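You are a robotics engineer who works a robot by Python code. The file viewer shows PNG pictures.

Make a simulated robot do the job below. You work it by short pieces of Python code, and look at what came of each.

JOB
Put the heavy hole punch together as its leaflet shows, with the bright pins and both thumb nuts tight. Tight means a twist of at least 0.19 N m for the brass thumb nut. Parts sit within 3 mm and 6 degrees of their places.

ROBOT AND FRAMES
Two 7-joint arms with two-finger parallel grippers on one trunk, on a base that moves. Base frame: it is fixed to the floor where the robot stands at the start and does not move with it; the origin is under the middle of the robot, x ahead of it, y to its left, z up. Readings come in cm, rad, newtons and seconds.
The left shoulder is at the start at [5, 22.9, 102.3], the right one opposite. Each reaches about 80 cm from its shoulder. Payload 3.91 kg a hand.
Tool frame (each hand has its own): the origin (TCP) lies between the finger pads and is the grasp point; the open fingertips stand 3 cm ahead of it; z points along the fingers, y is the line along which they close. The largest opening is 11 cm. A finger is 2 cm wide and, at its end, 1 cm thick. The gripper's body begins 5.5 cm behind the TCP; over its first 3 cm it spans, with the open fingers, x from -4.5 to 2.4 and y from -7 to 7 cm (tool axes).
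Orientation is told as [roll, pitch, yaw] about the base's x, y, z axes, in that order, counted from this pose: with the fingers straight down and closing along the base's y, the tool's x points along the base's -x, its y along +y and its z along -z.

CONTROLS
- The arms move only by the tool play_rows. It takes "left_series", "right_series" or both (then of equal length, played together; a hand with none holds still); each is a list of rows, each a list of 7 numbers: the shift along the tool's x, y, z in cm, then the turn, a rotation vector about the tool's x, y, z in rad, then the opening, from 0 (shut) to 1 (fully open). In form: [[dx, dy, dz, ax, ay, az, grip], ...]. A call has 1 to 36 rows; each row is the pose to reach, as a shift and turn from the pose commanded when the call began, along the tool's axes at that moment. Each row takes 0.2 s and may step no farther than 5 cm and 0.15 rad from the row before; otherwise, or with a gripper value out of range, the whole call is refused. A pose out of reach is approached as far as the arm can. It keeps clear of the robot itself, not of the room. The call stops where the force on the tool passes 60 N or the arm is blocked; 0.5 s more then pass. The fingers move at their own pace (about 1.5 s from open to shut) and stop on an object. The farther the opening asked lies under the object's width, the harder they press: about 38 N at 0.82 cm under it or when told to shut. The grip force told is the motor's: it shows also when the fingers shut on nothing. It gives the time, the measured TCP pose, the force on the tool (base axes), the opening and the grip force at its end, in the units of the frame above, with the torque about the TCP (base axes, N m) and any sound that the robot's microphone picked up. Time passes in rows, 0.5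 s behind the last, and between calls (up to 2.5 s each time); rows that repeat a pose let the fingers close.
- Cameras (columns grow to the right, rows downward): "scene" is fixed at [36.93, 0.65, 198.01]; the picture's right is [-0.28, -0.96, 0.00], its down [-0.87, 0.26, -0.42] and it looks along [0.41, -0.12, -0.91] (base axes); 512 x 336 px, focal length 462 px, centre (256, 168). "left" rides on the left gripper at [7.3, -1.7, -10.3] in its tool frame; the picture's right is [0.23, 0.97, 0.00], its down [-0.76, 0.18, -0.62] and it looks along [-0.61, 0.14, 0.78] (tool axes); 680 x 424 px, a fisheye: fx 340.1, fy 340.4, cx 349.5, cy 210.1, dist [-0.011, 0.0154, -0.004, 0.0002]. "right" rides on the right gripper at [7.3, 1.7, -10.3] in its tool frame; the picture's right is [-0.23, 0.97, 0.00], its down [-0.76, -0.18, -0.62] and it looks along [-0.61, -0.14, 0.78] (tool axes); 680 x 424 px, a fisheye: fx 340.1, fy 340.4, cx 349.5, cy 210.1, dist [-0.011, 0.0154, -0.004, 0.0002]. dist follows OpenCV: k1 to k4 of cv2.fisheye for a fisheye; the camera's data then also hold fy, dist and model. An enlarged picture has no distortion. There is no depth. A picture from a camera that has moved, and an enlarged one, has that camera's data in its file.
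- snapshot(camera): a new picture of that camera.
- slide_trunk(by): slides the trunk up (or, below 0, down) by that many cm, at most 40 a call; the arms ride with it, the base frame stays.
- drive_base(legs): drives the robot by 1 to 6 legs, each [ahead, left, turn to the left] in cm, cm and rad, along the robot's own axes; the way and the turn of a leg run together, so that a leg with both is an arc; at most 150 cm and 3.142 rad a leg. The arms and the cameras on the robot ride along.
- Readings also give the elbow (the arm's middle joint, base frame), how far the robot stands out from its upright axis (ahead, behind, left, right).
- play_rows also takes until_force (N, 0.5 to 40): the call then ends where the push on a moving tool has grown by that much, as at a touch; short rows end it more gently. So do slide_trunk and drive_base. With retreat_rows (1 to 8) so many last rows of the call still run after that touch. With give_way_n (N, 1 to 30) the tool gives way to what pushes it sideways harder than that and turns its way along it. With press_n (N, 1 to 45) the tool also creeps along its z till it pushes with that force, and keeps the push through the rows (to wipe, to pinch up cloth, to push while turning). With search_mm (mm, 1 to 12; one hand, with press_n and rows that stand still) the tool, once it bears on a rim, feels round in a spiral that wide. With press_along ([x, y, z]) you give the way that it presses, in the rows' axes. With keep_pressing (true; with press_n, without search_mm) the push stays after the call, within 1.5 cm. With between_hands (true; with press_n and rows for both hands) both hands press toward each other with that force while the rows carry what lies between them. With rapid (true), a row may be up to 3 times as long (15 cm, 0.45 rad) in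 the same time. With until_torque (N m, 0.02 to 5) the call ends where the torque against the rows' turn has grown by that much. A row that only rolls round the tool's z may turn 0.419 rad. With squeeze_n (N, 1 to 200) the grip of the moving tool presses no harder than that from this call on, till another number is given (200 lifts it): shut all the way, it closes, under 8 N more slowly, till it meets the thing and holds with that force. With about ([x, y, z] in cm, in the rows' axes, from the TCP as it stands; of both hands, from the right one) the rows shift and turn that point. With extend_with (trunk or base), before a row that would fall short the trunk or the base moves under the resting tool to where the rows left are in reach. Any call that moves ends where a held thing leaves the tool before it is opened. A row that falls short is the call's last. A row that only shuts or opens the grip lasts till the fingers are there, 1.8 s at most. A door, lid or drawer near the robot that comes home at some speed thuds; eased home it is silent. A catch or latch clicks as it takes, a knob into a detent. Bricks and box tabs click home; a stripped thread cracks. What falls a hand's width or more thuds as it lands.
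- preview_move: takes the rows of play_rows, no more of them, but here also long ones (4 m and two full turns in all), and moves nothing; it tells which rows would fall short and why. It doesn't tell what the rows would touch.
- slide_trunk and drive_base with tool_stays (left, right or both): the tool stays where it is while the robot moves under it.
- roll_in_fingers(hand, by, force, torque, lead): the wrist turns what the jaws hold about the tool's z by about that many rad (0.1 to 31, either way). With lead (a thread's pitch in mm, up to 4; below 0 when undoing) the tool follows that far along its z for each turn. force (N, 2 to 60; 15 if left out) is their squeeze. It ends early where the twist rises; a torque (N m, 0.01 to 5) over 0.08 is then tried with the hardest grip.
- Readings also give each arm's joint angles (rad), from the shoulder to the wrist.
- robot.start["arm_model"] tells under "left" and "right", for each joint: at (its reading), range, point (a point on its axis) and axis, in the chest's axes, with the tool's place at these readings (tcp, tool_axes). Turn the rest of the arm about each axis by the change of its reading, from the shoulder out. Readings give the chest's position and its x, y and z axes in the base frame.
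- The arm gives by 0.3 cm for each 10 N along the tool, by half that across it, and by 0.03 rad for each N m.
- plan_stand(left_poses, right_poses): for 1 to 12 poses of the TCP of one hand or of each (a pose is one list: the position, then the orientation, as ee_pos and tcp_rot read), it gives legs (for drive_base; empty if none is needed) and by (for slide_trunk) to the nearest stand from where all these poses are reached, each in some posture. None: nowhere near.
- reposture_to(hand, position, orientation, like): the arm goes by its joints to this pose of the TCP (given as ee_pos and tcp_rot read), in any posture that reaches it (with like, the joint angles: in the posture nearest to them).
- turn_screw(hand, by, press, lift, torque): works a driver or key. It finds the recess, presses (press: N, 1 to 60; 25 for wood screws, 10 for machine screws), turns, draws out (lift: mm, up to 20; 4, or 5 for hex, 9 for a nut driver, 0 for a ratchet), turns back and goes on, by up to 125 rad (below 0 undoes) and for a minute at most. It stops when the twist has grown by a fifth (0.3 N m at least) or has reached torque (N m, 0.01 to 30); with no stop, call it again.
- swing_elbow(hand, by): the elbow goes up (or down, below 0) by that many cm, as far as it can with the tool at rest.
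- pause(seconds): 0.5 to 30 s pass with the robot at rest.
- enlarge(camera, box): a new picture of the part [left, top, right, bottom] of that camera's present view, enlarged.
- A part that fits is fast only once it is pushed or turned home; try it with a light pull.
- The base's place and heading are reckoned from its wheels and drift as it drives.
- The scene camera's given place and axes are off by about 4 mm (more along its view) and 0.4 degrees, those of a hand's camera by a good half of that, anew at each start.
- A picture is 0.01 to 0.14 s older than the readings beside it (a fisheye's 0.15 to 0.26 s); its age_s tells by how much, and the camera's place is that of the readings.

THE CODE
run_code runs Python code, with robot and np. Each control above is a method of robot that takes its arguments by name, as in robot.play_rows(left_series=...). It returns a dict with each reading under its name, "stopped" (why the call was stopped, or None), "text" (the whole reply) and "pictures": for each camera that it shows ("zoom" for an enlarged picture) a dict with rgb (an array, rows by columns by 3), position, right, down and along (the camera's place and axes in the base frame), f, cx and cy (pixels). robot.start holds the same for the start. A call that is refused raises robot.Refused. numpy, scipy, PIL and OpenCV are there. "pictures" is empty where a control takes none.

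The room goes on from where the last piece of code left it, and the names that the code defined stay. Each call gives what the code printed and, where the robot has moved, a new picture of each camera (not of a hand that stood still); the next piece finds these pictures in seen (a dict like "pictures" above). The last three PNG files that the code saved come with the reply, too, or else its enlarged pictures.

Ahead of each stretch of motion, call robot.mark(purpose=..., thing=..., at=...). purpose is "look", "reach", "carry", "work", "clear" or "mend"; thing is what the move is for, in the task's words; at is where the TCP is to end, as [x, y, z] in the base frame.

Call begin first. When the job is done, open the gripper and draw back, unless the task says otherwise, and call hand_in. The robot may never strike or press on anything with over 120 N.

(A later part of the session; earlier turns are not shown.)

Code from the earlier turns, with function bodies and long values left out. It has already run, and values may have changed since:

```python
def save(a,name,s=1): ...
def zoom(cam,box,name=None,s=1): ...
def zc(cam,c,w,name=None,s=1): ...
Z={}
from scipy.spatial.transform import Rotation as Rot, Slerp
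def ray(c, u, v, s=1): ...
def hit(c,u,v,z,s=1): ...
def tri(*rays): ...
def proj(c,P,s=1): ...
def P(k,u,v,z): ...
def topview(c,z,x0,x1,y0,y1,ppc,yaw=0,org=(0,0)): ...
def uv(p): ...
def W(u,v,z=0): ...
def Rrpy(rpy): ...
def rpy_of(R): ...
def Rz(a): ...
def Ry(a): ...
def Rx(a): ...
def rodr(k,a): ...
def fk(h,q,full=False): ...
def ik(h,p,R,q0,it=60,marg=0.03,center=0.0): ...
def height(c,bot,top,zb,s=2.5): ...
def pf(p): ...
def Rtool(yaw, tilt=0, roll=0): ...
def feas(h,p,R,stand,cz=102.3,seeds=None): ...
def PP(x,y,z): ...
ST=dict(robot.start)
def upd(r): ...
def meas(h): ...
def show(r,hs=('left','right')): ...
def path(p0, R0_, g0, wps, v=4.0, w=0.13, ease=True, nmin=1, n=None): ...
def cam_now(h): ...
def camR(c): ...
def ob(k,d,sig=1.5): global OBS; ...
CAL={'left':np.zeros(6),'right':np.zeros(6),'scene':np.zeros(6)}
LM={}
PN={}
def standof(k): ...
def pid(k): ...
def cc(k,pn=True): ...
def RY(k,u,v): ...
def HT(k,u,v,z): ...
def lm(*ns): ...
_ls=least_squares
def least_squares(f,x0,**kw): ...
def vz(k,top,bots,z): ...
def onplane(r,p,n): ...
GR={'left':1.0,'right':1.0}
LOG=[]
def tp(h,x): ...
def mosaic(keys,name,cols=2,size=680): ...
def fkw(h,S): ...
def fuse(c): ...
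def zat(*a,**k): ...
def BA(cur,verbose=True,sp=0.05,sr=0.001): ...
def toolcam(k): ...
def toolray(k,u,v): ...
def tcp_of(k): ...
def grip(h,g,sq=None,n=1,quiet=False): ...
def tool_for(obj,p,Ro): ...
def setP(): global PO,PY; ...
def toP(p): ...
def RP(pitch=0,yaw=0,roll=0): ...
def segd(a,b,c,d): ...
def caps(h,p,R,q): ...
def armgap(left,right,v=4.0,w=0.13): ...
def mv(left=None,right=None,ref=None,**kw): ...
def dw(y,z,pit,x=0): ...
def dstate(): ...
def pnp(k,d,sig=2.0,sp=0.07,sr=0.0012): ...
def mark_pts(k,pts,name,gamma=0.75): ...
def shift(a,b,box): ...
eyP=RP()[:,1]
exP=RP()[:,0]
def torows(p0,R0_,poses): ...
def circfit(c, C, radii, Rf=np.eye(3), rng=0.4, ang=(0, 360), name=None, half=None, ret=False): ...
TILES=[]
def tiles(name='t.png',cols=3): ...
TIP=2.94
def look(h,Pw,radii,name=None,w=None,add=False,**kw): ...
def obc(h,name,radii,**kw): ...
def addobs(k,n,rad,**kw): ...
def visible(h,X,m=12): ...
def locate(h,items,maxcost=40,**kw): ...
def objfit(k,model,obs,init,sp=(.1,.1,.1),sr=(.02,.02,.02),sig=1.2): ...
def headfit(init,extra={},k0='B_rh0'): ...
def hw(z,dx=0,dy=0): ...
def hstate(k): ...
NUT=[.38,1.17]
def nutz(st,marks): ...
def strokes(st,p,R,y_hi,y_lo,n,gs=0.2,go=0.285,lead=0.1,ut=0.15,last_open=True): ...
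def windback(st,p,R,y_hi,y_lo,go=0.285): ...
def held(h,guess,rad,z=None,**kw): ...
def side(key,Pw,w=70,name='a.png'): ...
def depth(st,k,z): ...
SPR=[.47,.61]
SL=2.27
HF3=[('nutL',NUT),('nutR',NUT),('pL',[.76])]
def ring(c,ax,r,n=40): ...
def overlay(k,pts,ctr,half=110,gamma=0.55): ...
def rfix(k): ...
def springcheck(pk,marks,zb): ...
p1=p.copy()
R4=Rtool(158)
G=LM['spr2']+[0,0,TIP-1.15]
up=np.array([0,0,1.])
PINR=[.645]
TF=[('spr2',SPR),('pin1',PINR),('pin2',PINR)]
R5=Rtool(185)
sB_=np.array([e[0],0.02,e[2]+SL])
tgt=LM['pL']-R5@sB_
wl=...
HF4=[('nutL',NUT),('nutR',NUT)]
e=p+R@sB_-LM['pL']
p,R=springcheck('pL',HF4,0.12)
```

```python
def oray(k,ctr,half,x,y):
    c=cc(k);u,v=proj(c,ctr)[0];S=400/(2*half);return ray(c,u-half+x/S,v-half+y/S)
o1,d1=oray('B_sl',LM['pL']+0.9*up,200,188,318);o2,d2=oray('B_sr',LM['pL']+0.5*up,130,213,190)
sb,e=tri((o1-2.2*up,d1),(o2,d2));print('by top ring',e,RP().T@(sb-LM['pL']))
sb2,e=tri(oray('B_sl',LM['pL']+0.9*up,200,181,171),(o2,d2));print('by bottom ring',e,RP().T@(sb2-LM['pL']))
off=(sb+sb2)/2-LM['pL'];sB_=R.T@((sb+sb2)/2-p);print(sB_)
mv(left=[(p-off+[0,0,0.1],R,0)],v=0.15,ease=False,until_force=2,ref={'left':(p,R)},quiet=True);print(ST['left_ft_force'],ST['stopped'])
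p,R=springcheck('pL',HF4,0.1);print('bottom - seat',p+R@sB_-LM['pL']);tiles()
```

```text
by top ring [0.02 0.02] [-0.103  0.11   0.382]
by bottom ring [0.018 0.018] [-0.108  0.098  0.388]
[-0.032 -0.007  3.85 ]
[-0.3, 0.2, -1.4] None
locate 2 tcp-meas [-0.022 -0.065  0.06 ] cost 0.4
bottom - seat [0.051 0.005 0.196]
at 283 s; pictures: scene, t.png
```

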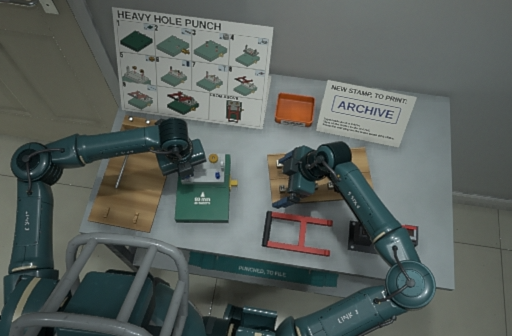

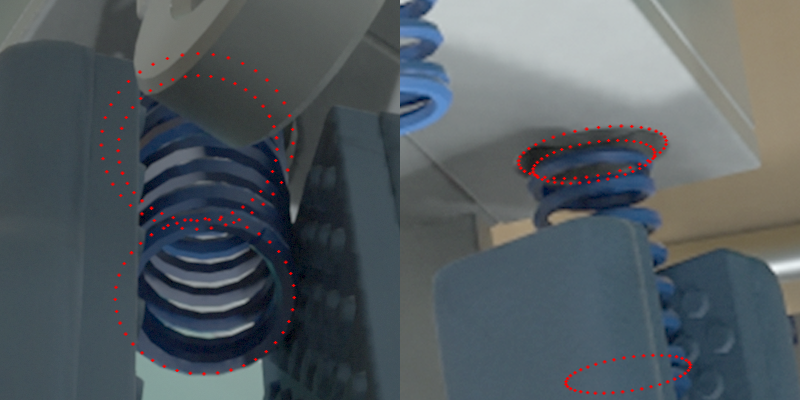

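```python
p1=p.copy()
mv(left=[(p+[-0.035,0.0,-0.15],R,0),(p+[-0.035,0.0,-0.62],R,0)],v=0.12,ease=False,until_force=2.5,ref={'left':(p,R)},quiet=True);print(ST['left_ft_force'],ST['stopped'])
p,R=springcheck('pL',HF4,-0.3);print(p-p1)
if p[2]-p1[2]<-0.38:
    robot.mark(purpose="clear",thing="second spring",at=(p+[0,0,3]).tolist())
    grip('left',0.19);p,R=springcheck('pL',HF4,-0.3)
tiles(cols=4)
rfix('B_ro7');x=LM['pin2']
for n,q in {'dome top':(123,486),'rim':(122,470),'head bottom':(120,446),'rack top':(118,400)}.items(): print(n,tri(RY('B_ro7',*q),(x,up))[0][2]-x[2])
```

```text
[-0.4, 0.4, -0.3] stopped in row 6 (left hand): the force on the tool changed by as much as was asked; the commanded pose now lies on the row's line, as far along as the tool got
locate 2 tcp-meas [ 0.153  0.011 -0.036] cost 2.1
[-0.025 -0.083 -0.436]
t 285.6 stopped: None
  left p [87.62  3.03 89.25] rpy [   0.2    0.2 -175.5] F [-0.5  0.1  0.2] M [0.02 0.02 0.  ] w 2.09 g 0.0 q [ 1.71  0.33 -1.57  1.58 -1.44  1.62  1.78] elb [ 90.  33. 106.]
  > left joints allow a turn about the tool's z of: [4.712, -1.222]
  > stops so far: 1
locate 2 tcp-meas [ 0.16   0.005 -0.044] cost 2.3
dome top 0.3166858488780804
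rim -0.03287228633476502
head bottom -0.5613183872563923
rack top -1.5817448281888886
at 286 s; pictures: scene, left, t.png
```

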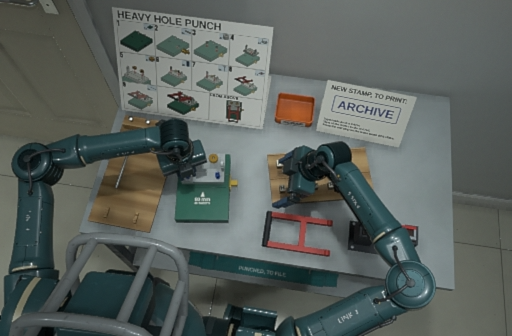

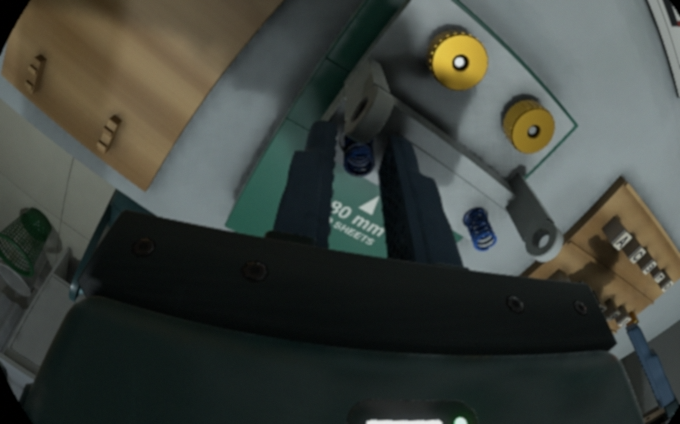

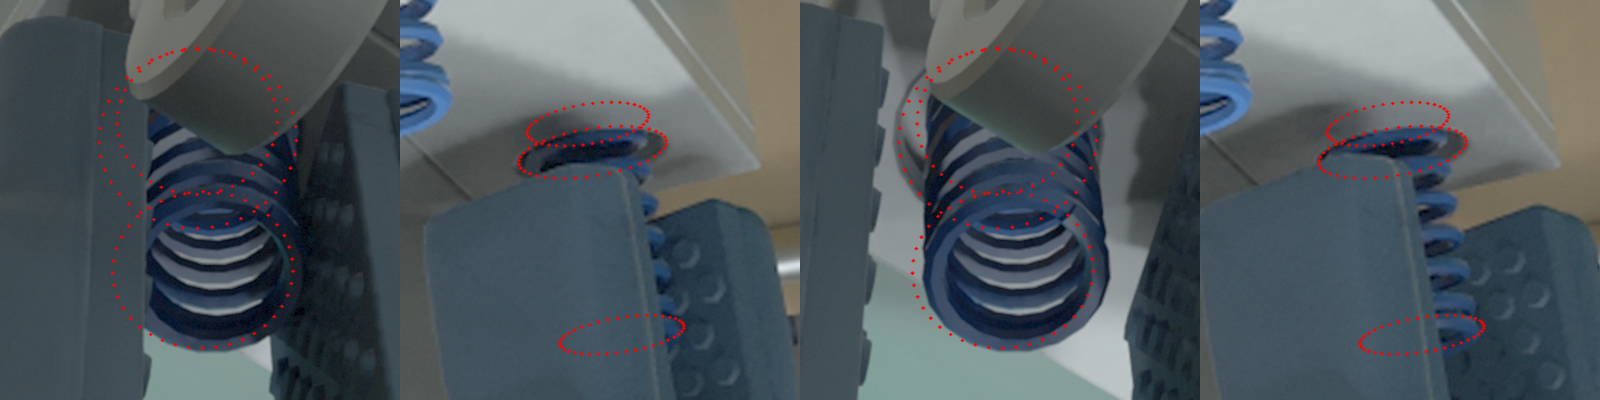

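```python
R4=Rtool(110);G=LM['pin2']+[0,0,TIP-0.65]
robot.mark(purpose="reach",thing="first bright pin",at=G.tolist())
wl=[(p+[0,0,2.2],R,0.19),(p+[0,0,4.3],R,0.19),(PP(6,7.5,12.2),Rtool(160),0.21),(G+[-1.5,-0.5,4.5],Rtool(114),0.23),(G+[0,0,1.5],R4,0.23)]
mv(left=wl,v=2.8,ref={'left':(p,R)})
PF=[('pin1',PINR),('pin2',PINR),('nutL',NUT)]
p,R=locate('left',PF,keep=True,rng=0.3);print(R.T@(LM['pin2']-p))
for pk in('pL','pR'):
    zat('right',LM[pk]+[0,0,1],50,'B_sr'+pk);rfix('B_sr'+pk)
    overlay('B_sr'+pk,np.vstack([ring(LM[pk]+1.95*up,up,.61),ring(LM[pk],up,.74)]),LM[pk]+1.0*up,160)
tiles(cols=5)
zat('scene',PP(2,0,3),85,'0_s2','a.png',2);
```

```text
left err [0.128 0.289 0.022] [ 0.005 -0.181  0.18 ]
t 288.7 stopped: None
  left p [107.91  10.34  88.95] rpy [ -0.2   0.1 110.2] F [ 0.1  0.  -0.4] M [0.   0.05 0.  ] w 2.4 g 0.0 q [ 1.66  0.37 -1.54  0.92 -1.55  1.67 -0.22] elb [ 90.  34. 105.]
  > left joints allow a turn about the tool's z of: [2.793, -3.142]
  > stops so far: 1
locate 3 tcp-meas [-0.09  -0.188 -0.042] cost 5.9
[0.08  0.074 3.77 ]
at 289 s; pictures: scene, left, t.png, a.png
```

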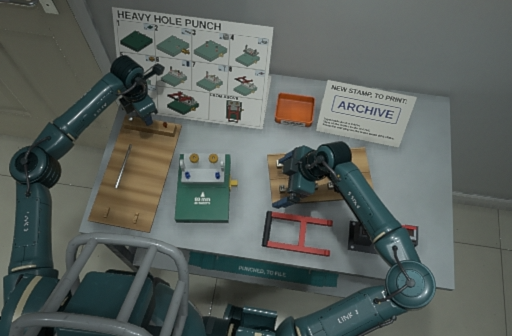

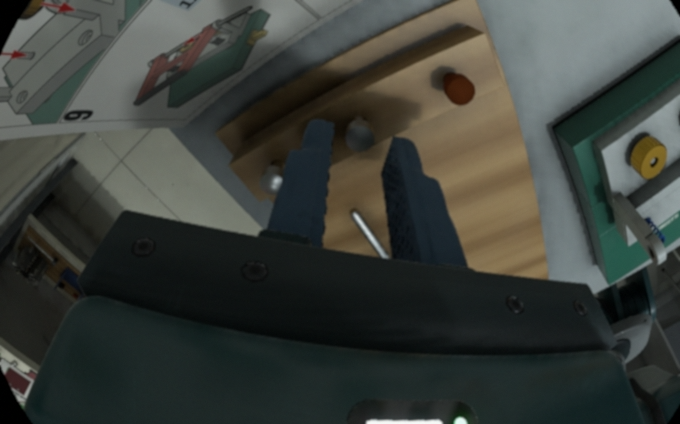

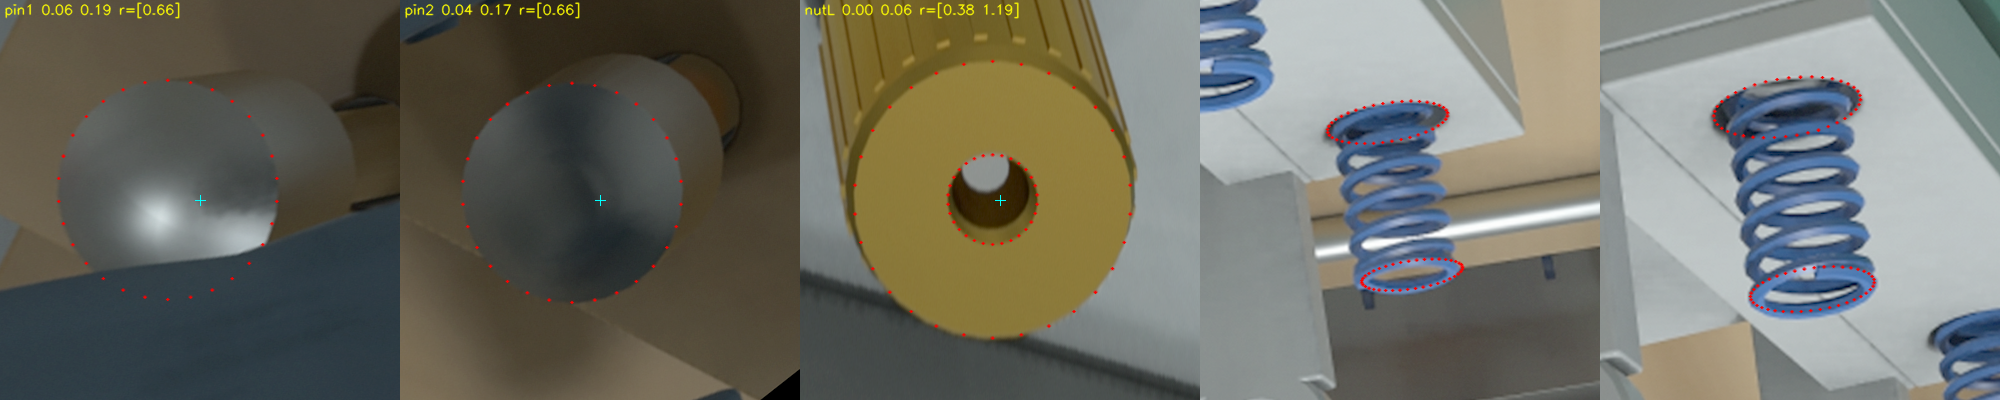

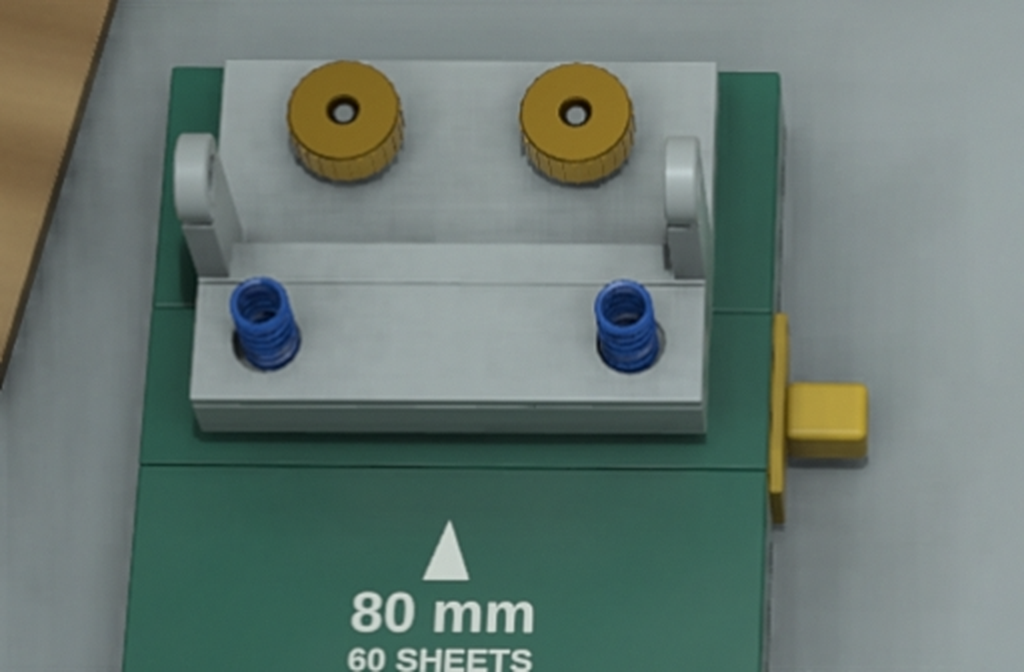

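```python
mv(left=[(G+[0,0,0.9],R4,0.23),(G,R4,0.23)],v=0.7,ref={'left':(p,R)},quiet=True)
p,R=locate('left',PF,rng=0.25);e=R.T@(LM['pin2']-p);print(e)
assert np.hypot(e[0],e[1])<0.2 and 2.0<e[2]<2.5
grip('left',0,25);assert 1.1<ST['left_width']<1.45
PL=4.25;R5=Rtool(135);pT=np.array([e[0],0,e[2]+PL]);tgt=LM['pR']+[0,0,2.0]-R5@pT
robot.mark(purpose="carry",thing="first bright pin",at=(tgt-[0,0,3.6]).tolist())
mv(left=[(p+[0,0,3.4],R,0)],v=1.0,ref={'left':(p,R)},quiet=True);print(ST['left_ft_force'],ST['left_width'])
wl=[(p+[-1,-1,5.2],R4,0),(PP(7.5,0.5,12.8),Rtool(128),0),(tgt+0.6*exP+0.3*eyP+[0,0,1.4],R5,0),(tgt+[0,0,0.8],R5,0)]
mv(left=wl,v=2.8,ref={'left':(p+[0,0,3.4],R)})
p,R=locate('left',HF4);print('tip - spring top',p+R@pT-LM['pR']-[0,0,2])
def pincheck(pk,p,R,pT,hT):
    tip=p+R@pT;hd=p+R@hT;ax=(hd-tip)/np.linalg.norm(hd-tip)
    zat('left',tip+[0,0,1],130,'B_pl');zat('right',tip,55,'B_pr');rfix('B_pr')
    pts=np.vstack([ring(tip,ax,.3,16),ring(hd,ax,.65),ring(LM[pk]+1.95*up,up,.61),ring(LM[pk],up,.74)])
    overlay('B_pl',pts,tip+[0,0,1],220);overlay('B_pr',pts,tip,200)
hT=np.array([e[0],0,e[2]]);pincheck('pR',p,R,pT,hT);tiles();mosaic(['B_pl','B_pr'],'a.png',2,680)
```

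```text
locate 3 tcp-meas [ 0.09  -0.087  0.159] cost 4.3
[ 0.075 -0.11   2.401]
t 290.8 stopped: None
  left p [107.79  10.26  87.38] rpy [ -0.2   0.  109.8] F [-0.4  0.3 -0.8] M [-0.01 -0.04  0.01] w 1.18 g 22.7 q [ 1.63  0.38 -1.54  0.94 -1.56  1.64 -0.22] elb [ 90.  34. 104.]
  > left joints allow a turn about the tool's z of: [2.793, -3.142]
  > stops so far: 1
[0.8, 0.7, -0.3] 1.18
left err [-0.159  0.127 -0.012] [ 0.041  0.203 -0.183]
t 294.8 stopped: None
  left p [85.26 -4.38 95.05] rpy [  0.1  -0.2 134.8] F [0.3 0.8 0. ] M [ 0.02  0.01 -0.01] w 1.18 g 23.5 q [ 1.77  0.06 -1.46  1.26 -1.42  1.74  0.89] elb [ 87.  25. 108.]
  > left joints allow a turn about the tool's z of: [3.84, -2.094]
  > stops so far: 1
locate 2 tcp-meas [0.351 0.141 0.118] cost 17.7
tip - spring top [0.172 0.281 0.906]
at 295 s; pictures: scene, left, t.png, a.png
```

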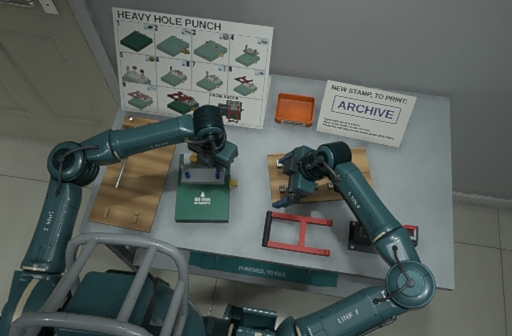

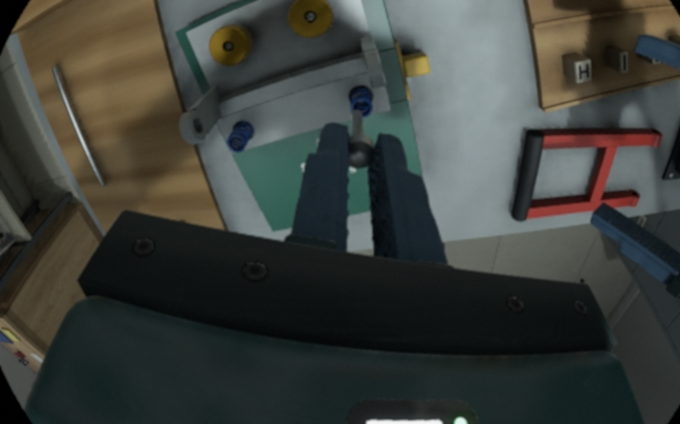

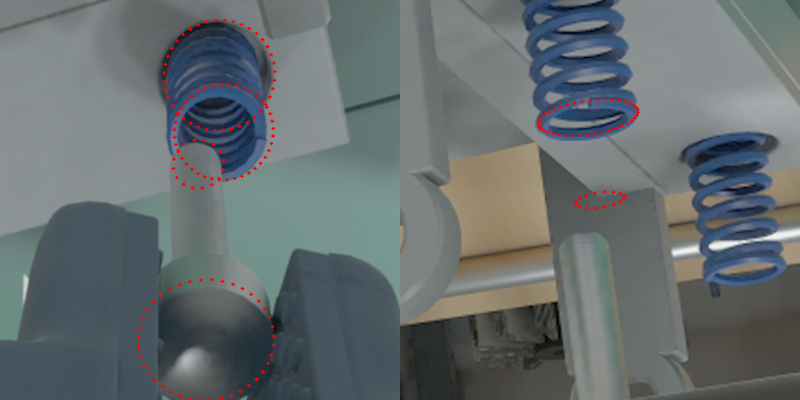

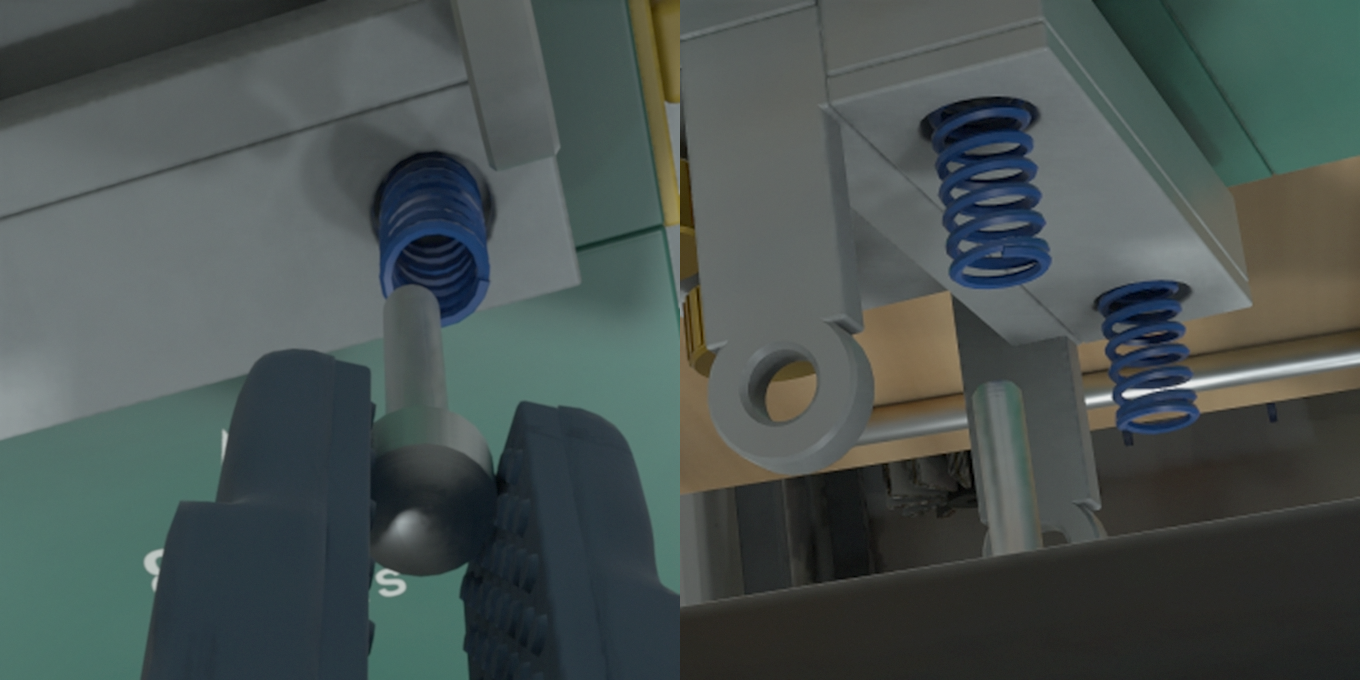

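```python
def pinpose(lt,lh,rt,rs,pk):
    a,e=tri(RY('B_pl',*lt),RY('B_pr',*rt));n1=np.cross(RY('B_pl',*lt)[1],RY('B_pl',*lh)[1]);n2=np.cross(RY('B_pr',*rt)[1],RY('B_pr',*rs)[1]);ax=np.cross(n1,n2);ax/=np.linalg.norm(ax)*np.sign(ax[2])
    hd,e2=tri((a,ax),RY('B_pl',*lh));print('miss',e,'tip rel seat (P)',RP().T@(a-LM[pk]),'tip in tool',R.T@(a-p),'lean deg (P)',np.degrees(RP().T@ax)[:2],'lean in tool',np.degrees(R.T@ax)[:2],'head in tool',R.T@(hd-p),'len',np.linalg.norm(hd-a));return a,ax,hd
LM['HfR']
print(proj(cc('B_pl'),[LM['HfR'],LM['sF'],LM['pR']]))
a,ax,hd=pinpose((411.5,312),(428,512),(317,397),(336,550),'pR')
print('head on ray at z=2.3',onplane(toolray('B_pl',428,512),np.array([0,0,2.3]),up))
```

```text
[[584.965 283.32 ]
 [668.935 222.256]
 [437.836 211.769]]
miss [0.034 0.034] tip rel seat (P) [0.33  0.295 3.494] tip in tool [ 0.3   -0.096  6.063] lean deg (P) [ 0.323 -1.111] lean in tool [0.621 0.868] head in tool [ 0.346 -0.035  1.765] len 4.299136653944593
head on ray at z=2.3 [0.054 0.048 2.3  ]
at 295 s; pictures: none, as the robot has not moved
```

```python
def locate2(h,items,pix,sp=0.12,sr=0.0012,keep=False):
    D=[]
    for k,d in pix.items():
        for n,q in d.items():
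            c=Z[k];v=np.array([(q[0]/c['s']-c['cx'])/c['f'],(q[1]/c['s']-c['cy'])/c['f'],1]);D.append((LM[n],v/np.linalg.norm(v)))
    for n,rad in items:
        p,k=look(h,LM[n],rad,n,rng=0.3);c=cc(k);d=camR(c).T@(p-c['position']);D.append((LM[n],d/np.linalg.norm(d)))
        if not keep: TILES.pop()
    Rc=camR(Z[k])
    def res(x):
        e=CAL[h]+x;o=[]
        for X,d in D:
            Q=((X-Z[k]['position'])@Rc-e[:3])@Rot.from_rotvec(e[3:]).as_matrix();o.append((Q/np.linalg.norm(Q)-d)/0.001)
        return np.r_[np.ravel(o),x/([sp]*3+[sr]*3)]
    s=_ls(res,np.zeros(6));PN[pid(k)]=s.x
    for kk in pix: PN[pid(kk)]=s.x
    p,R=tcp_of(k);print('locate2 tcp-meas',p-meas(h)[0],'cost %.1f'%(2*s.cost),np.linalg.norm(s.fun[:-6].reshape(-1,3),axis=1).round(1));return p,R
p,R=locate2('left',HF4,{'B_pl':{'HfR':(580,283),'sF':(664,226),'pR':(433,212)}},keep=True)
a,ax,hd=pinpose((411.5,312),(428,512),(317,397),(336,550),'pR')
print(proj(cc('B_pr'),[LM['HfR'],LM['pR'],LM['eyeRo'],LM['HfL']]))
s,e=tri(RY('B_pl',435,274),RY('B_pr',320,266));print('spring top',RP().T@(s-LM['pR']),e);tiles()
```

```text
locate2 tcp-meas [0.42  0.066 0.334] cost 26.3 [0.7 1.3 1.4 1.6 0.8]
miss [0.029 0.029] tip rel seat (P) [0.326 0.263 3.501] tip in tool [ 0.21  -0.072  6.272] lean deg (P) [ 0.328 -1.095] lean in tool [0.627 0.866] head in tool [ 0.257 -0.009  1.928] len 4.3445587664849254
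[[370.098  48.547]
 [301.436 120.768]
 [101.646 384.177]
 [574.407 307.232]]
spring top [0.024 0.044 1.932] [0.009 0.009]
at 295 s; pictures: t.png
```

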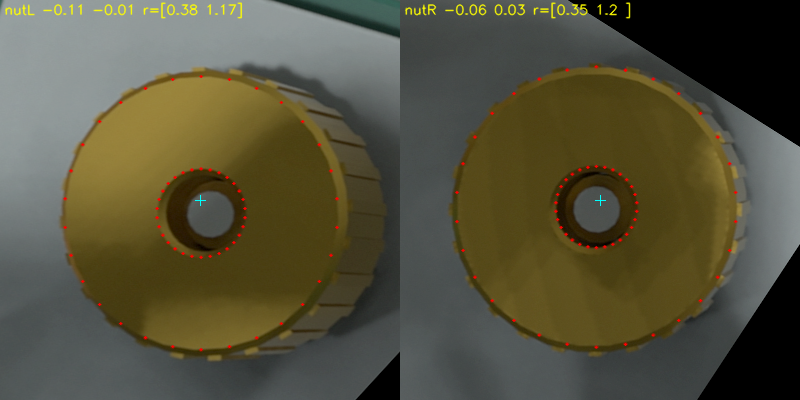

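```python
pT=R.T@(a-p);hT=np.array([0.06,0.04,2.3]);off=a-LM['pR']
mv(left=[(p-off+[0,0,2.8],R,0),(p-off+[0,0,2.2],R,0)],v=0.45,ref={'left':(p,R)},quiet=True)
HF5=[('nutL',NUT),('nutR',NUT),('pL',[.76])]
p,R=locate('left',HF4,sp=0.2);print('tip rel seat',RP().T@(p+R@pT-LM['pR']))
pincheck('pR',p,R,pT,hT);TILES.clear();mosaic(['B_pl','B_pr'],'a.png',2,680)
```

```text
locate 2 tcp-meas [ 0.044  0.004 -0.043] cost 0.3
tip rel seat [-0.267 -0.216  2.343]
at 296 s; pictures: scene, left, a.png
```

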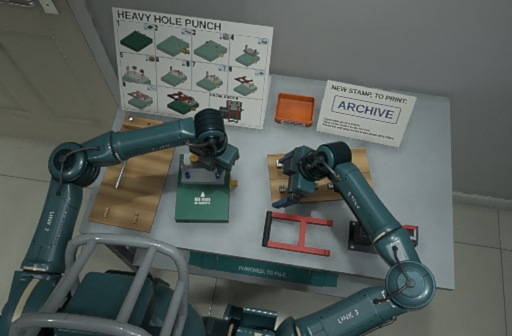

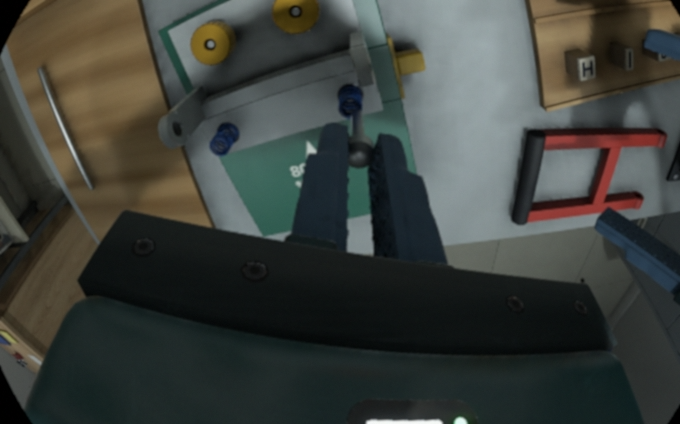

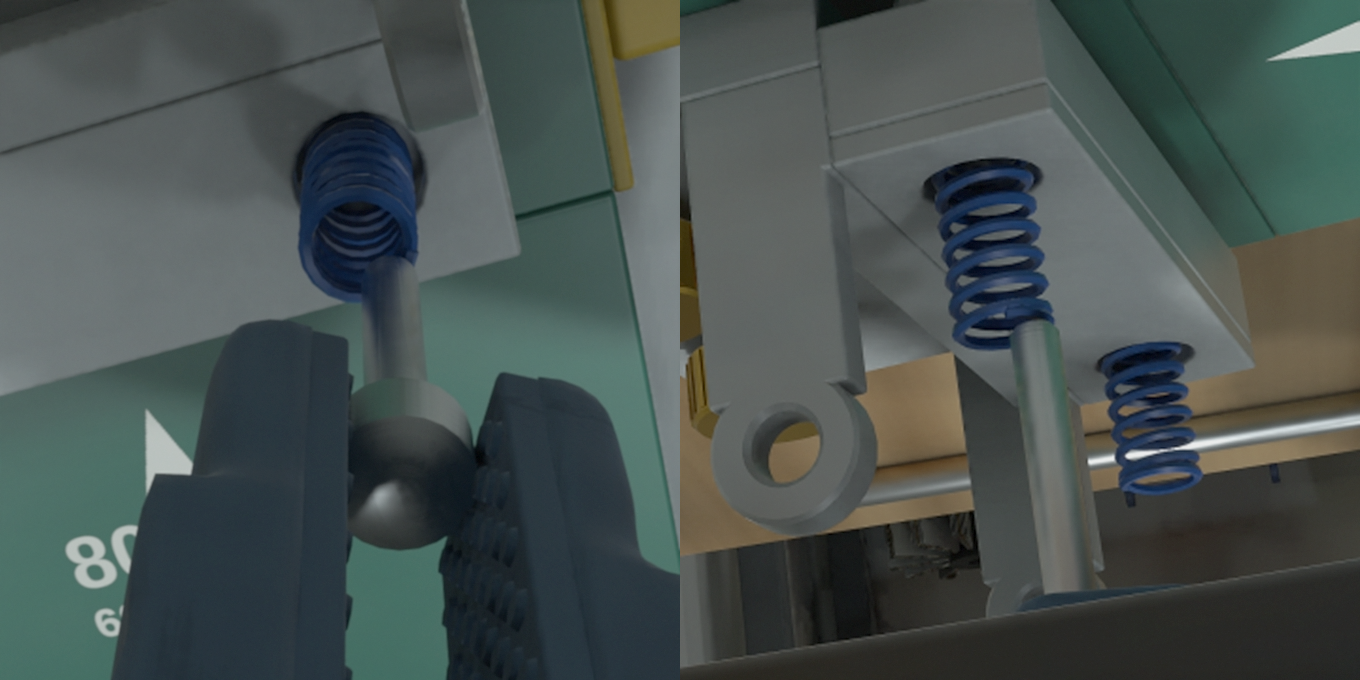

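```python
a,ax,hd=pinpose((390.5,283),(407,485),(355,336),(387,585),'pR')
s,e=tri(RY('B_pl',359,246),RY('B_pr',324,327));print('spring top',RP().T@(s-LM['pR']),e)
pT=R.T@(a-p);off=a-LM['pR']
mv(left=[(p-off+[0,0,2.2],R,0)],v=0.2,hold=2,ref={'left':(p,R)},quiet=True)
p,R=locate('left',HF4,sp=0.1);print('tip rel seat',RP().T@(p+R@pT-LM['pR']))
pincheck('pR',p,R,pT,hT);TILES.clear();mosaic(['B_pl','B_pr'],'a.png',2,680)
```

```text
miss [0.032 0.032] tip rel seat (P) [-0.396 -0.19   2.212] tip in tool [ 0.085 -0.034  6.404] lean deg (P) [ 0.625 -0.848] lean in tool [0.864 0.737] head in tool [0.151 0.024 2.115] len 4.289987192407383
spring top [0.005 0.038 1.94 ] [0.003 0.003]
locate 2 tcp-meas [ 0.055 -0.049 -0.039] cost 0.5
tip rel seat [-0.1   -0.111  2.147]
at 297 s; pictures: scene, left, a.png
```

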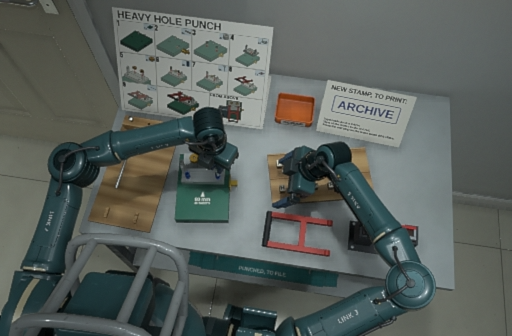

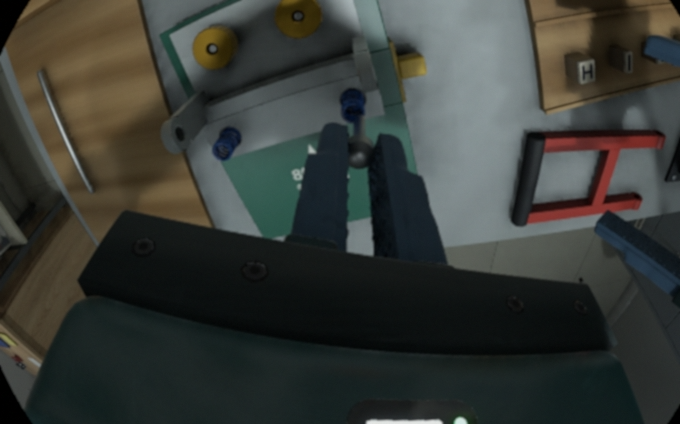

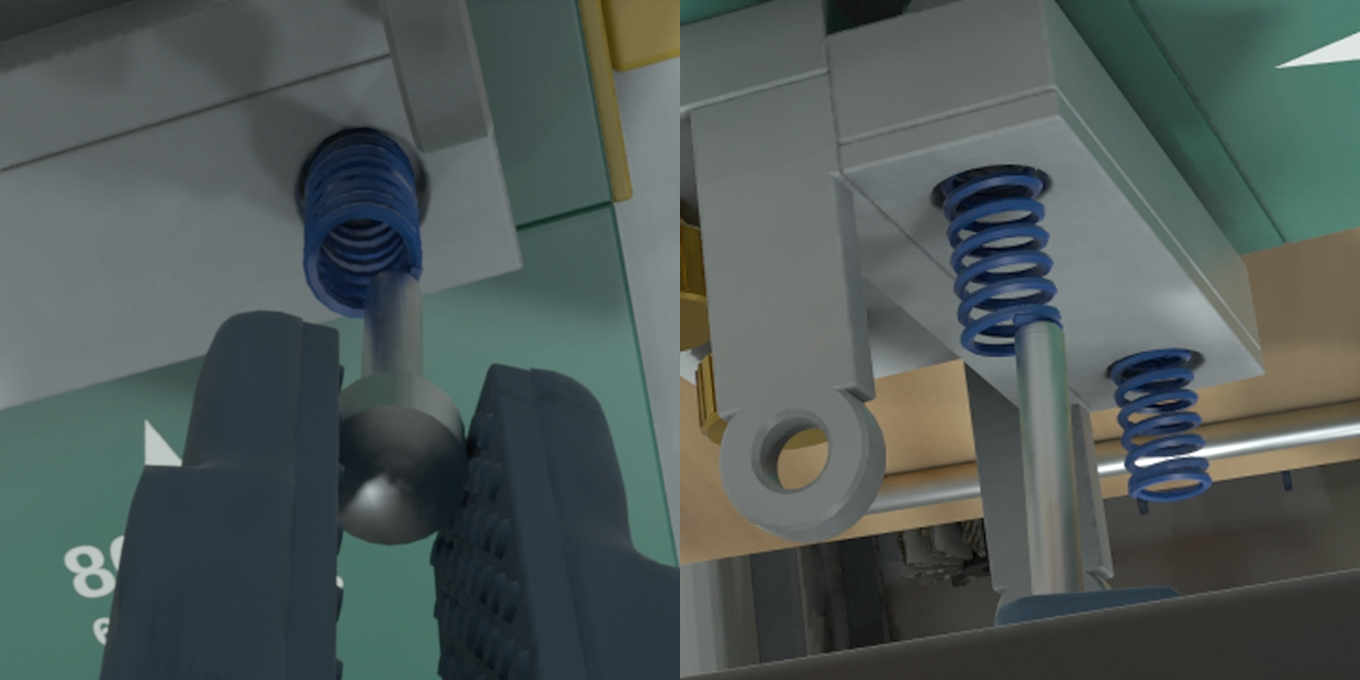

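```python
a,ax,hd=pinpose((392.5,297),(399,480),(359,337),(378,585),'pR')
robot.mark(purpose="mend",thing="first bright pin",at=(p+[0,0,0.35]).tolist())
mv(left=[(p+[0,0,0.4],R,0)],v=0.25,hold=2,ref={'left':(p,R)},quiet=True)
p,R=locate('left',HF4,sp=0.1)
pincheck('pR',p,R,pT,hT);TILES.clear();mosaic(['B_pl','B_pr'],'a.png',2,680)
```

```text
miss [0.02 0.02] tip rel seat (P) [-0.341 -0.175  2.119] tip in tool [-0.096  0.137  6.434] lean deg (P) [3.677 0.097] lean in tool [ 2.981 -1.228] head in tool [0.13  0.042 2.096] len 4.344858312696247
locate 2 tcp-meas [ 0.049 -0.052 -0.032] cost 0.5
at 298 s; pictures: scene, a.png
```

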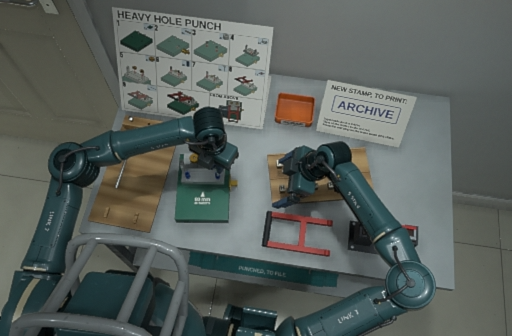

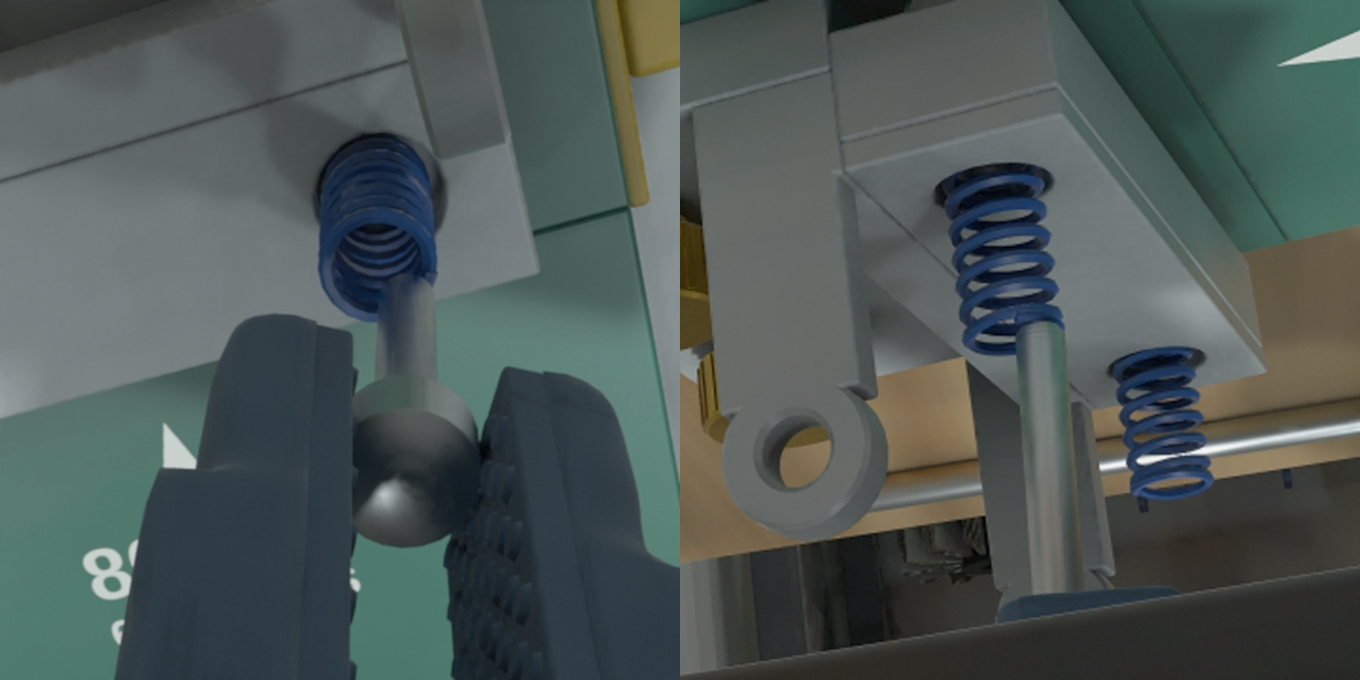

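```python
for r in LOG[-4:]: show(r,('left',));print(r['chest position'],r['right_ee_pos'],r['right_ft_force'])
print(p,GR)
armgap([(p,R,0)],None)
```

```text
t 294.8 stopped: None
  left p [85.26 -4.38 95.05] rpy [  0.1  -0.2 134.8] F [0.3 0.8 0. ] M [ 0.02  0.01 -0.01] w 1.18 g 23.5 q [ 1.77  0.06 -1.46  1.26 -1.42  1.74  0.89] elb [ 87.  25. 108.]
  > left joints allow a turn about the tool's z of: [3.84, -2.094]
  > stops so far: 1
[44.79, 20.24, 102.32] [76.76, -19.72, 92.62] [-0.5, -0.3, 0.0]
t 295.7 stopped: None
  left p [84.94 -4.58 94.27] rpy [  0.3   0.  134.6] F [-1.   0.8  8.5] M [0.05 0.04 0.04] w 1.18 g 22.6 q [ 1.75  0.05 -1.47  1.27 -1.42  1.73  0.9 ] elb [ 87.  25. 108.]
  > left joints allow a turn about the tool's z of: [3.84, -2.094]
  > stops so far: 1
[44.74, 20.28, 102.34] [76.75, -19.78, 92.63] [-0.7, -1.3, 0.8]
t 297.0 stopped: None
  left p [85.27 -4.52 94.2 ] rpy [  0.7  -0.2 134.8] F [-1.5 -0.3 10. ] M [-0.05  0.13  0.04] w 1.18 g 22.2 q [ 1.75  0.06 -1.47  1.26 -1.42  1.72  0.89] elb [ 87.  25. 108.]
  > left joints allow a turn about the tool's z of: [3.84, -2.094]
  > stops so far: 1
[44.84, 20.38, 102.4] [76.74, -19.79, 92.6] [0.2, -0.5, 0.1]
t 297.9 stopped: None
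  left p [85.31 -4.51 94.21] rpy [  0.6  -0.3 134.8] F [-1.4 -0.8  4.2] M [-0.07  0.08  0.05] w 1.18 g 22.6 q [ 1.75  0.06 -1.47  1.26 -1.42  1.73  0.89] elb [ 87.  25. 108.]
  > left joints allow a turn about the tool's z of: [3.84, -2.094]
  > stops so far: 1
[44.87, 20.36, 102.39] [76.76, -19.8, 92.6] [0.0, 0.7, 0.0]
[85.359 -4.562 94.178] {'left': 0, 'right': 1}
gap [8.] q {'left': array([ 1.75,  0.05, -1.47,  1.26, -1.42,  1.73,  0.89]), 'right': array([ 2.11,  1.  , -2.08,  1.72, -0.85,  1.2 ,  2.1 ])}
at 298 s; pictures: none, as the robot has not moved
```

```python
mv(left=[(p+[0,0,0.6],R,0)],v=0.3,hold=2,ref={'left':(p,R)})
p,R=locate('left',HF4,sp=0.1)
pincheck('pR',p,R,pT,hT);TILES.clear();mosaic(['B_pl','B_pr'],'a.png',2,680)
```

```text
left err [ 0.081  0.092 -0.198] [ 0.328 -0.256 -0.044]
t 298.8 stopped: None
  left p [85.44 -4.47 94.58] rpy [  0.1  -0.3 134.7] F [ 0.3 -0.2  0.8] M [-0.01 -0.01  0.01] w 1.18 g 22.0 q [ 1.76  0.05 -1.47  1.25 -1.42  1.74  0.88] elb [ 87.  25. 108.]
  > left joints allow a turn about the tool's z of: [3.84, -2.094]
  > stops so far: 1
locate 2 tcp-meas [ 0.042 -0.038  0.017] cost 0.4
at 299 s; pictures: scene, left, a.png
```

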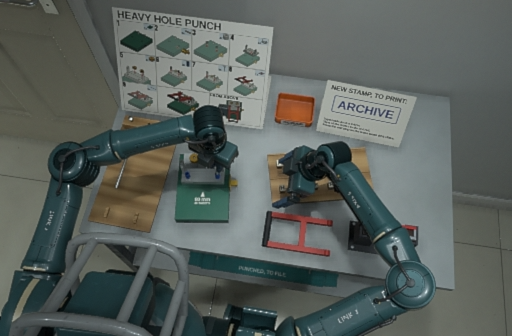

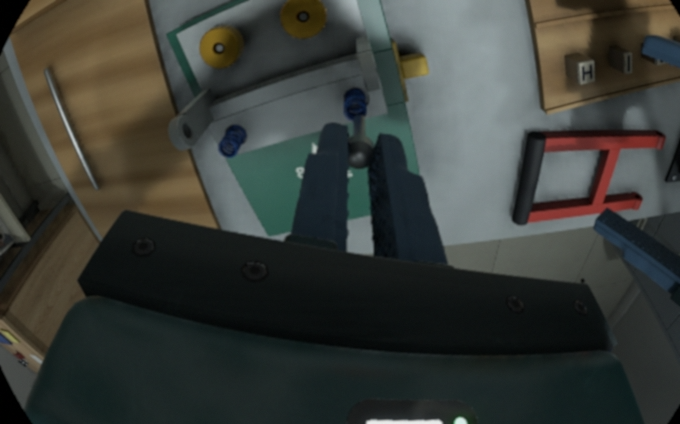

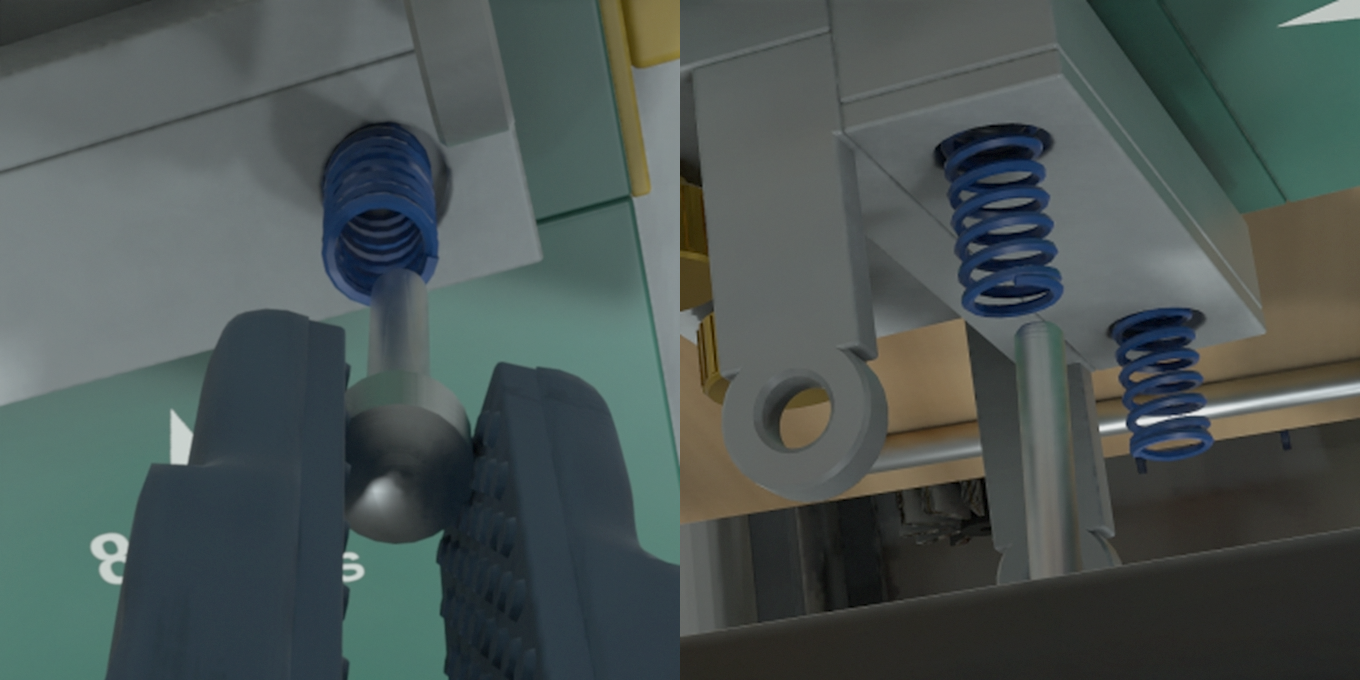

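```python
a,ax,hd=pinpose((398,295),(405,478),(358,338),(376,570),'pR')
s,e=tri(RY('B_pl',381,250),RY('B_pr',332,295));print('spring top',RP().T@(s-LM['pR']),e)
pT=R.T@(a-p);hT=R.T@(hd-p)
Rv=Rot.from_rotvec(np.cross(ax,up)).as_matrix()@R
def pinw(pk,z,d=(0,0)): return (LM[pk]+RP()@[d[0],d[1],z]-Rv@pT,Rv,0)
robot.mark(purpose="carry",thing="first bright pin",at=pinw('pR',-1.5)[0].tolist())
mv(left=[pinw('pR',2.4,(0,0.02))],v=0.3,w=0.03,hold=2,until_force=2.5,ref={'left':(p,R)})
p,R=locate('left',HF4,sp=0.1);print('tip rel seat',RP().T@(p+R@pT-LM['pR']))
pincheck('pR',p,R,pT,hT);TILES.clear();mosaic(['B_pl','B_pr'],'a.png',2,680)
```

```text
miss [0.007 0.007] tip rel seat (P) [-0.206 -0.001  2.568] tip in tool [-0.115  0.129  6.42 ] lean deg (P) [ 3.45  -0.443] lean in tool [ 2.935 -1.133] head in tool [0.104 0.045 2.151] len 4.275526060813201
spring top [0.065 0.103 1.917] [0.001 0.001]
left err [-0.029 -0.012  0.071] [-0.105 -0.121 -0.073]
t 300.2 stopped: None
  left p [85.3 -4.4 94.5] rpy [ -1.1   3.1 134.6] F [ 0.8 -0.9 -0.5] M [ 0.01 -0.01 -0.05] w 1.18 g 21.7 q [ 1.77  0.08 -1.48  1.32 -1.46  1.7   0.92] elb [ 87.  26. 108.]
  > left joints allow a turn about the tool's z of: [3.84, -2.094]
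  > stops so far: 1
locate 2 tcp-meas [ 0.045 -0.06   0.027] cost 0.0
tip rel seat [ 0.053 -0.054  2.499]
at 300 s; pictures: scene, left, a.png
```

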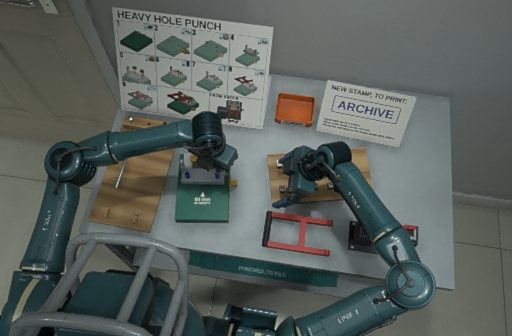

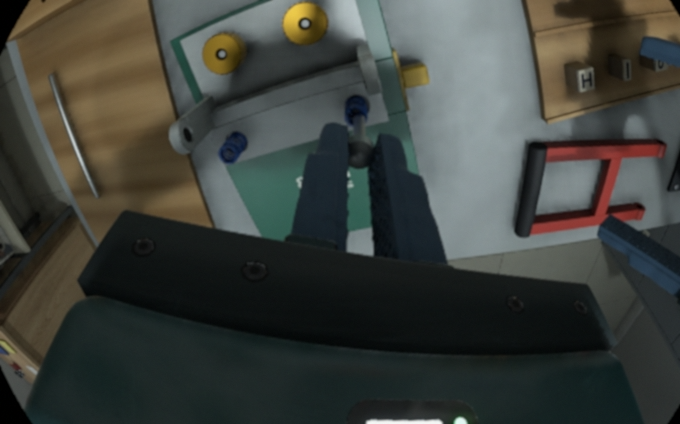

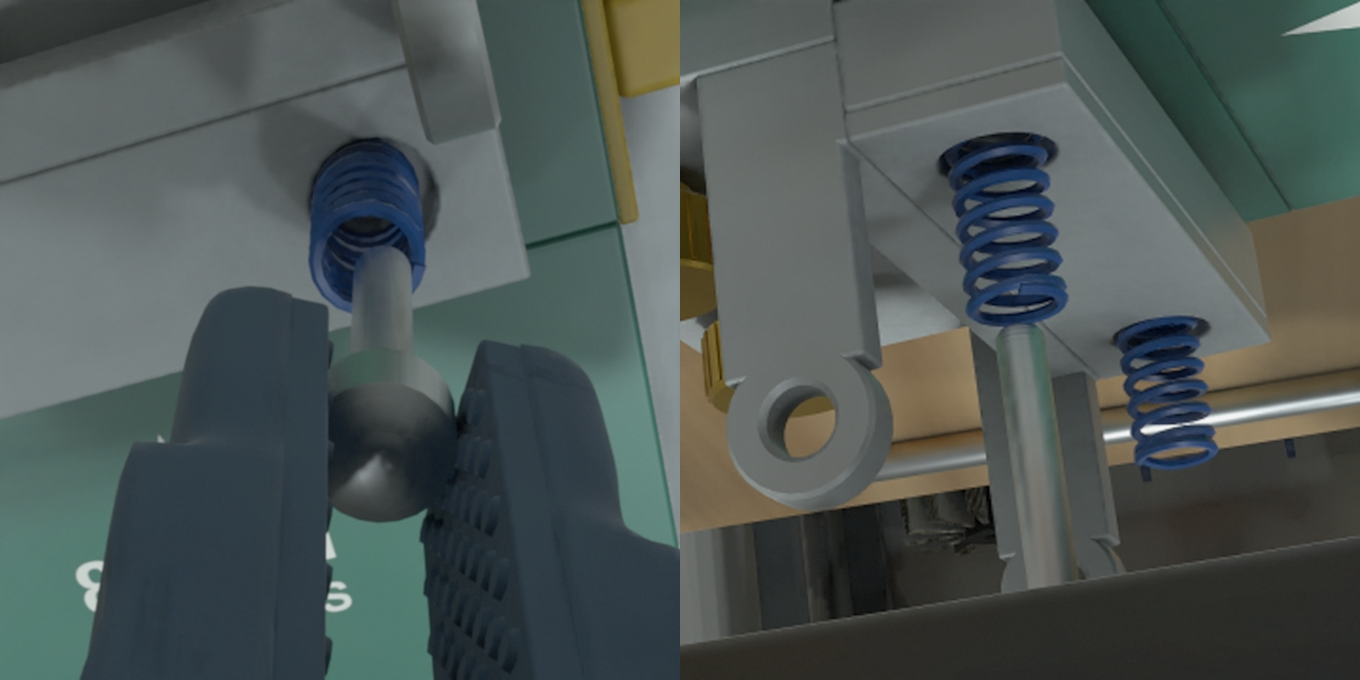

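```python
mv(left=[pinw('pR',2.2,(0.02,0.05)),pinw('pR',1.6,(0.02,0.04)),pinw('pR',0.0),pinw('pR',-1.7)],v=0.2,ease=False,until_force=2.5,ref={'left':(p,R)})
p,R=locate('left',HF4,sp=0.1);print('tip rel seat',RP().T@(p+R@pT-LM['pR']))
pincheck('pR',p,R,pT-[0,0,2],hT);TILES.clear();mosaic(['B_pl','B_pr'],'a.png',2,560)
```

```text
left err [-0.013  0.107  0.241] [ 0.178 -0.163 -0.004]
t 305.3 stopped: stopped in row 22 (left hand): the force on the tool changed by as much as was asked; the commanded pose now lies on the row's line, as far along as the tool got
  left p [85.31 -4.3  90.57] rpy [ -1.4   2.9 134.6] F [-0.1  0.1  0.7] M [0.   0.   0.03] w 1.18 g 22.8 q [ 1.71  0.08 -1.52  1.36 -1.51  1.65  0.94] elb [ 88.  26. 107.]
  > left joints allow a turn about the tool's z of: [3.84, -2.094]
  > stops so far: 1
  > stopped in row 22 (left hand): the force on the tool changed by as much as was asked; the commanded pose now lies on the row's line, as far along as the tool got
locate 2 tcp-meas [ 0.021 -0.082 -0.01 ] cost 0.2
tip rel seat [ 0.017  0.055 -1.469]
at 305 s; pictures: scene, left, a.png
```

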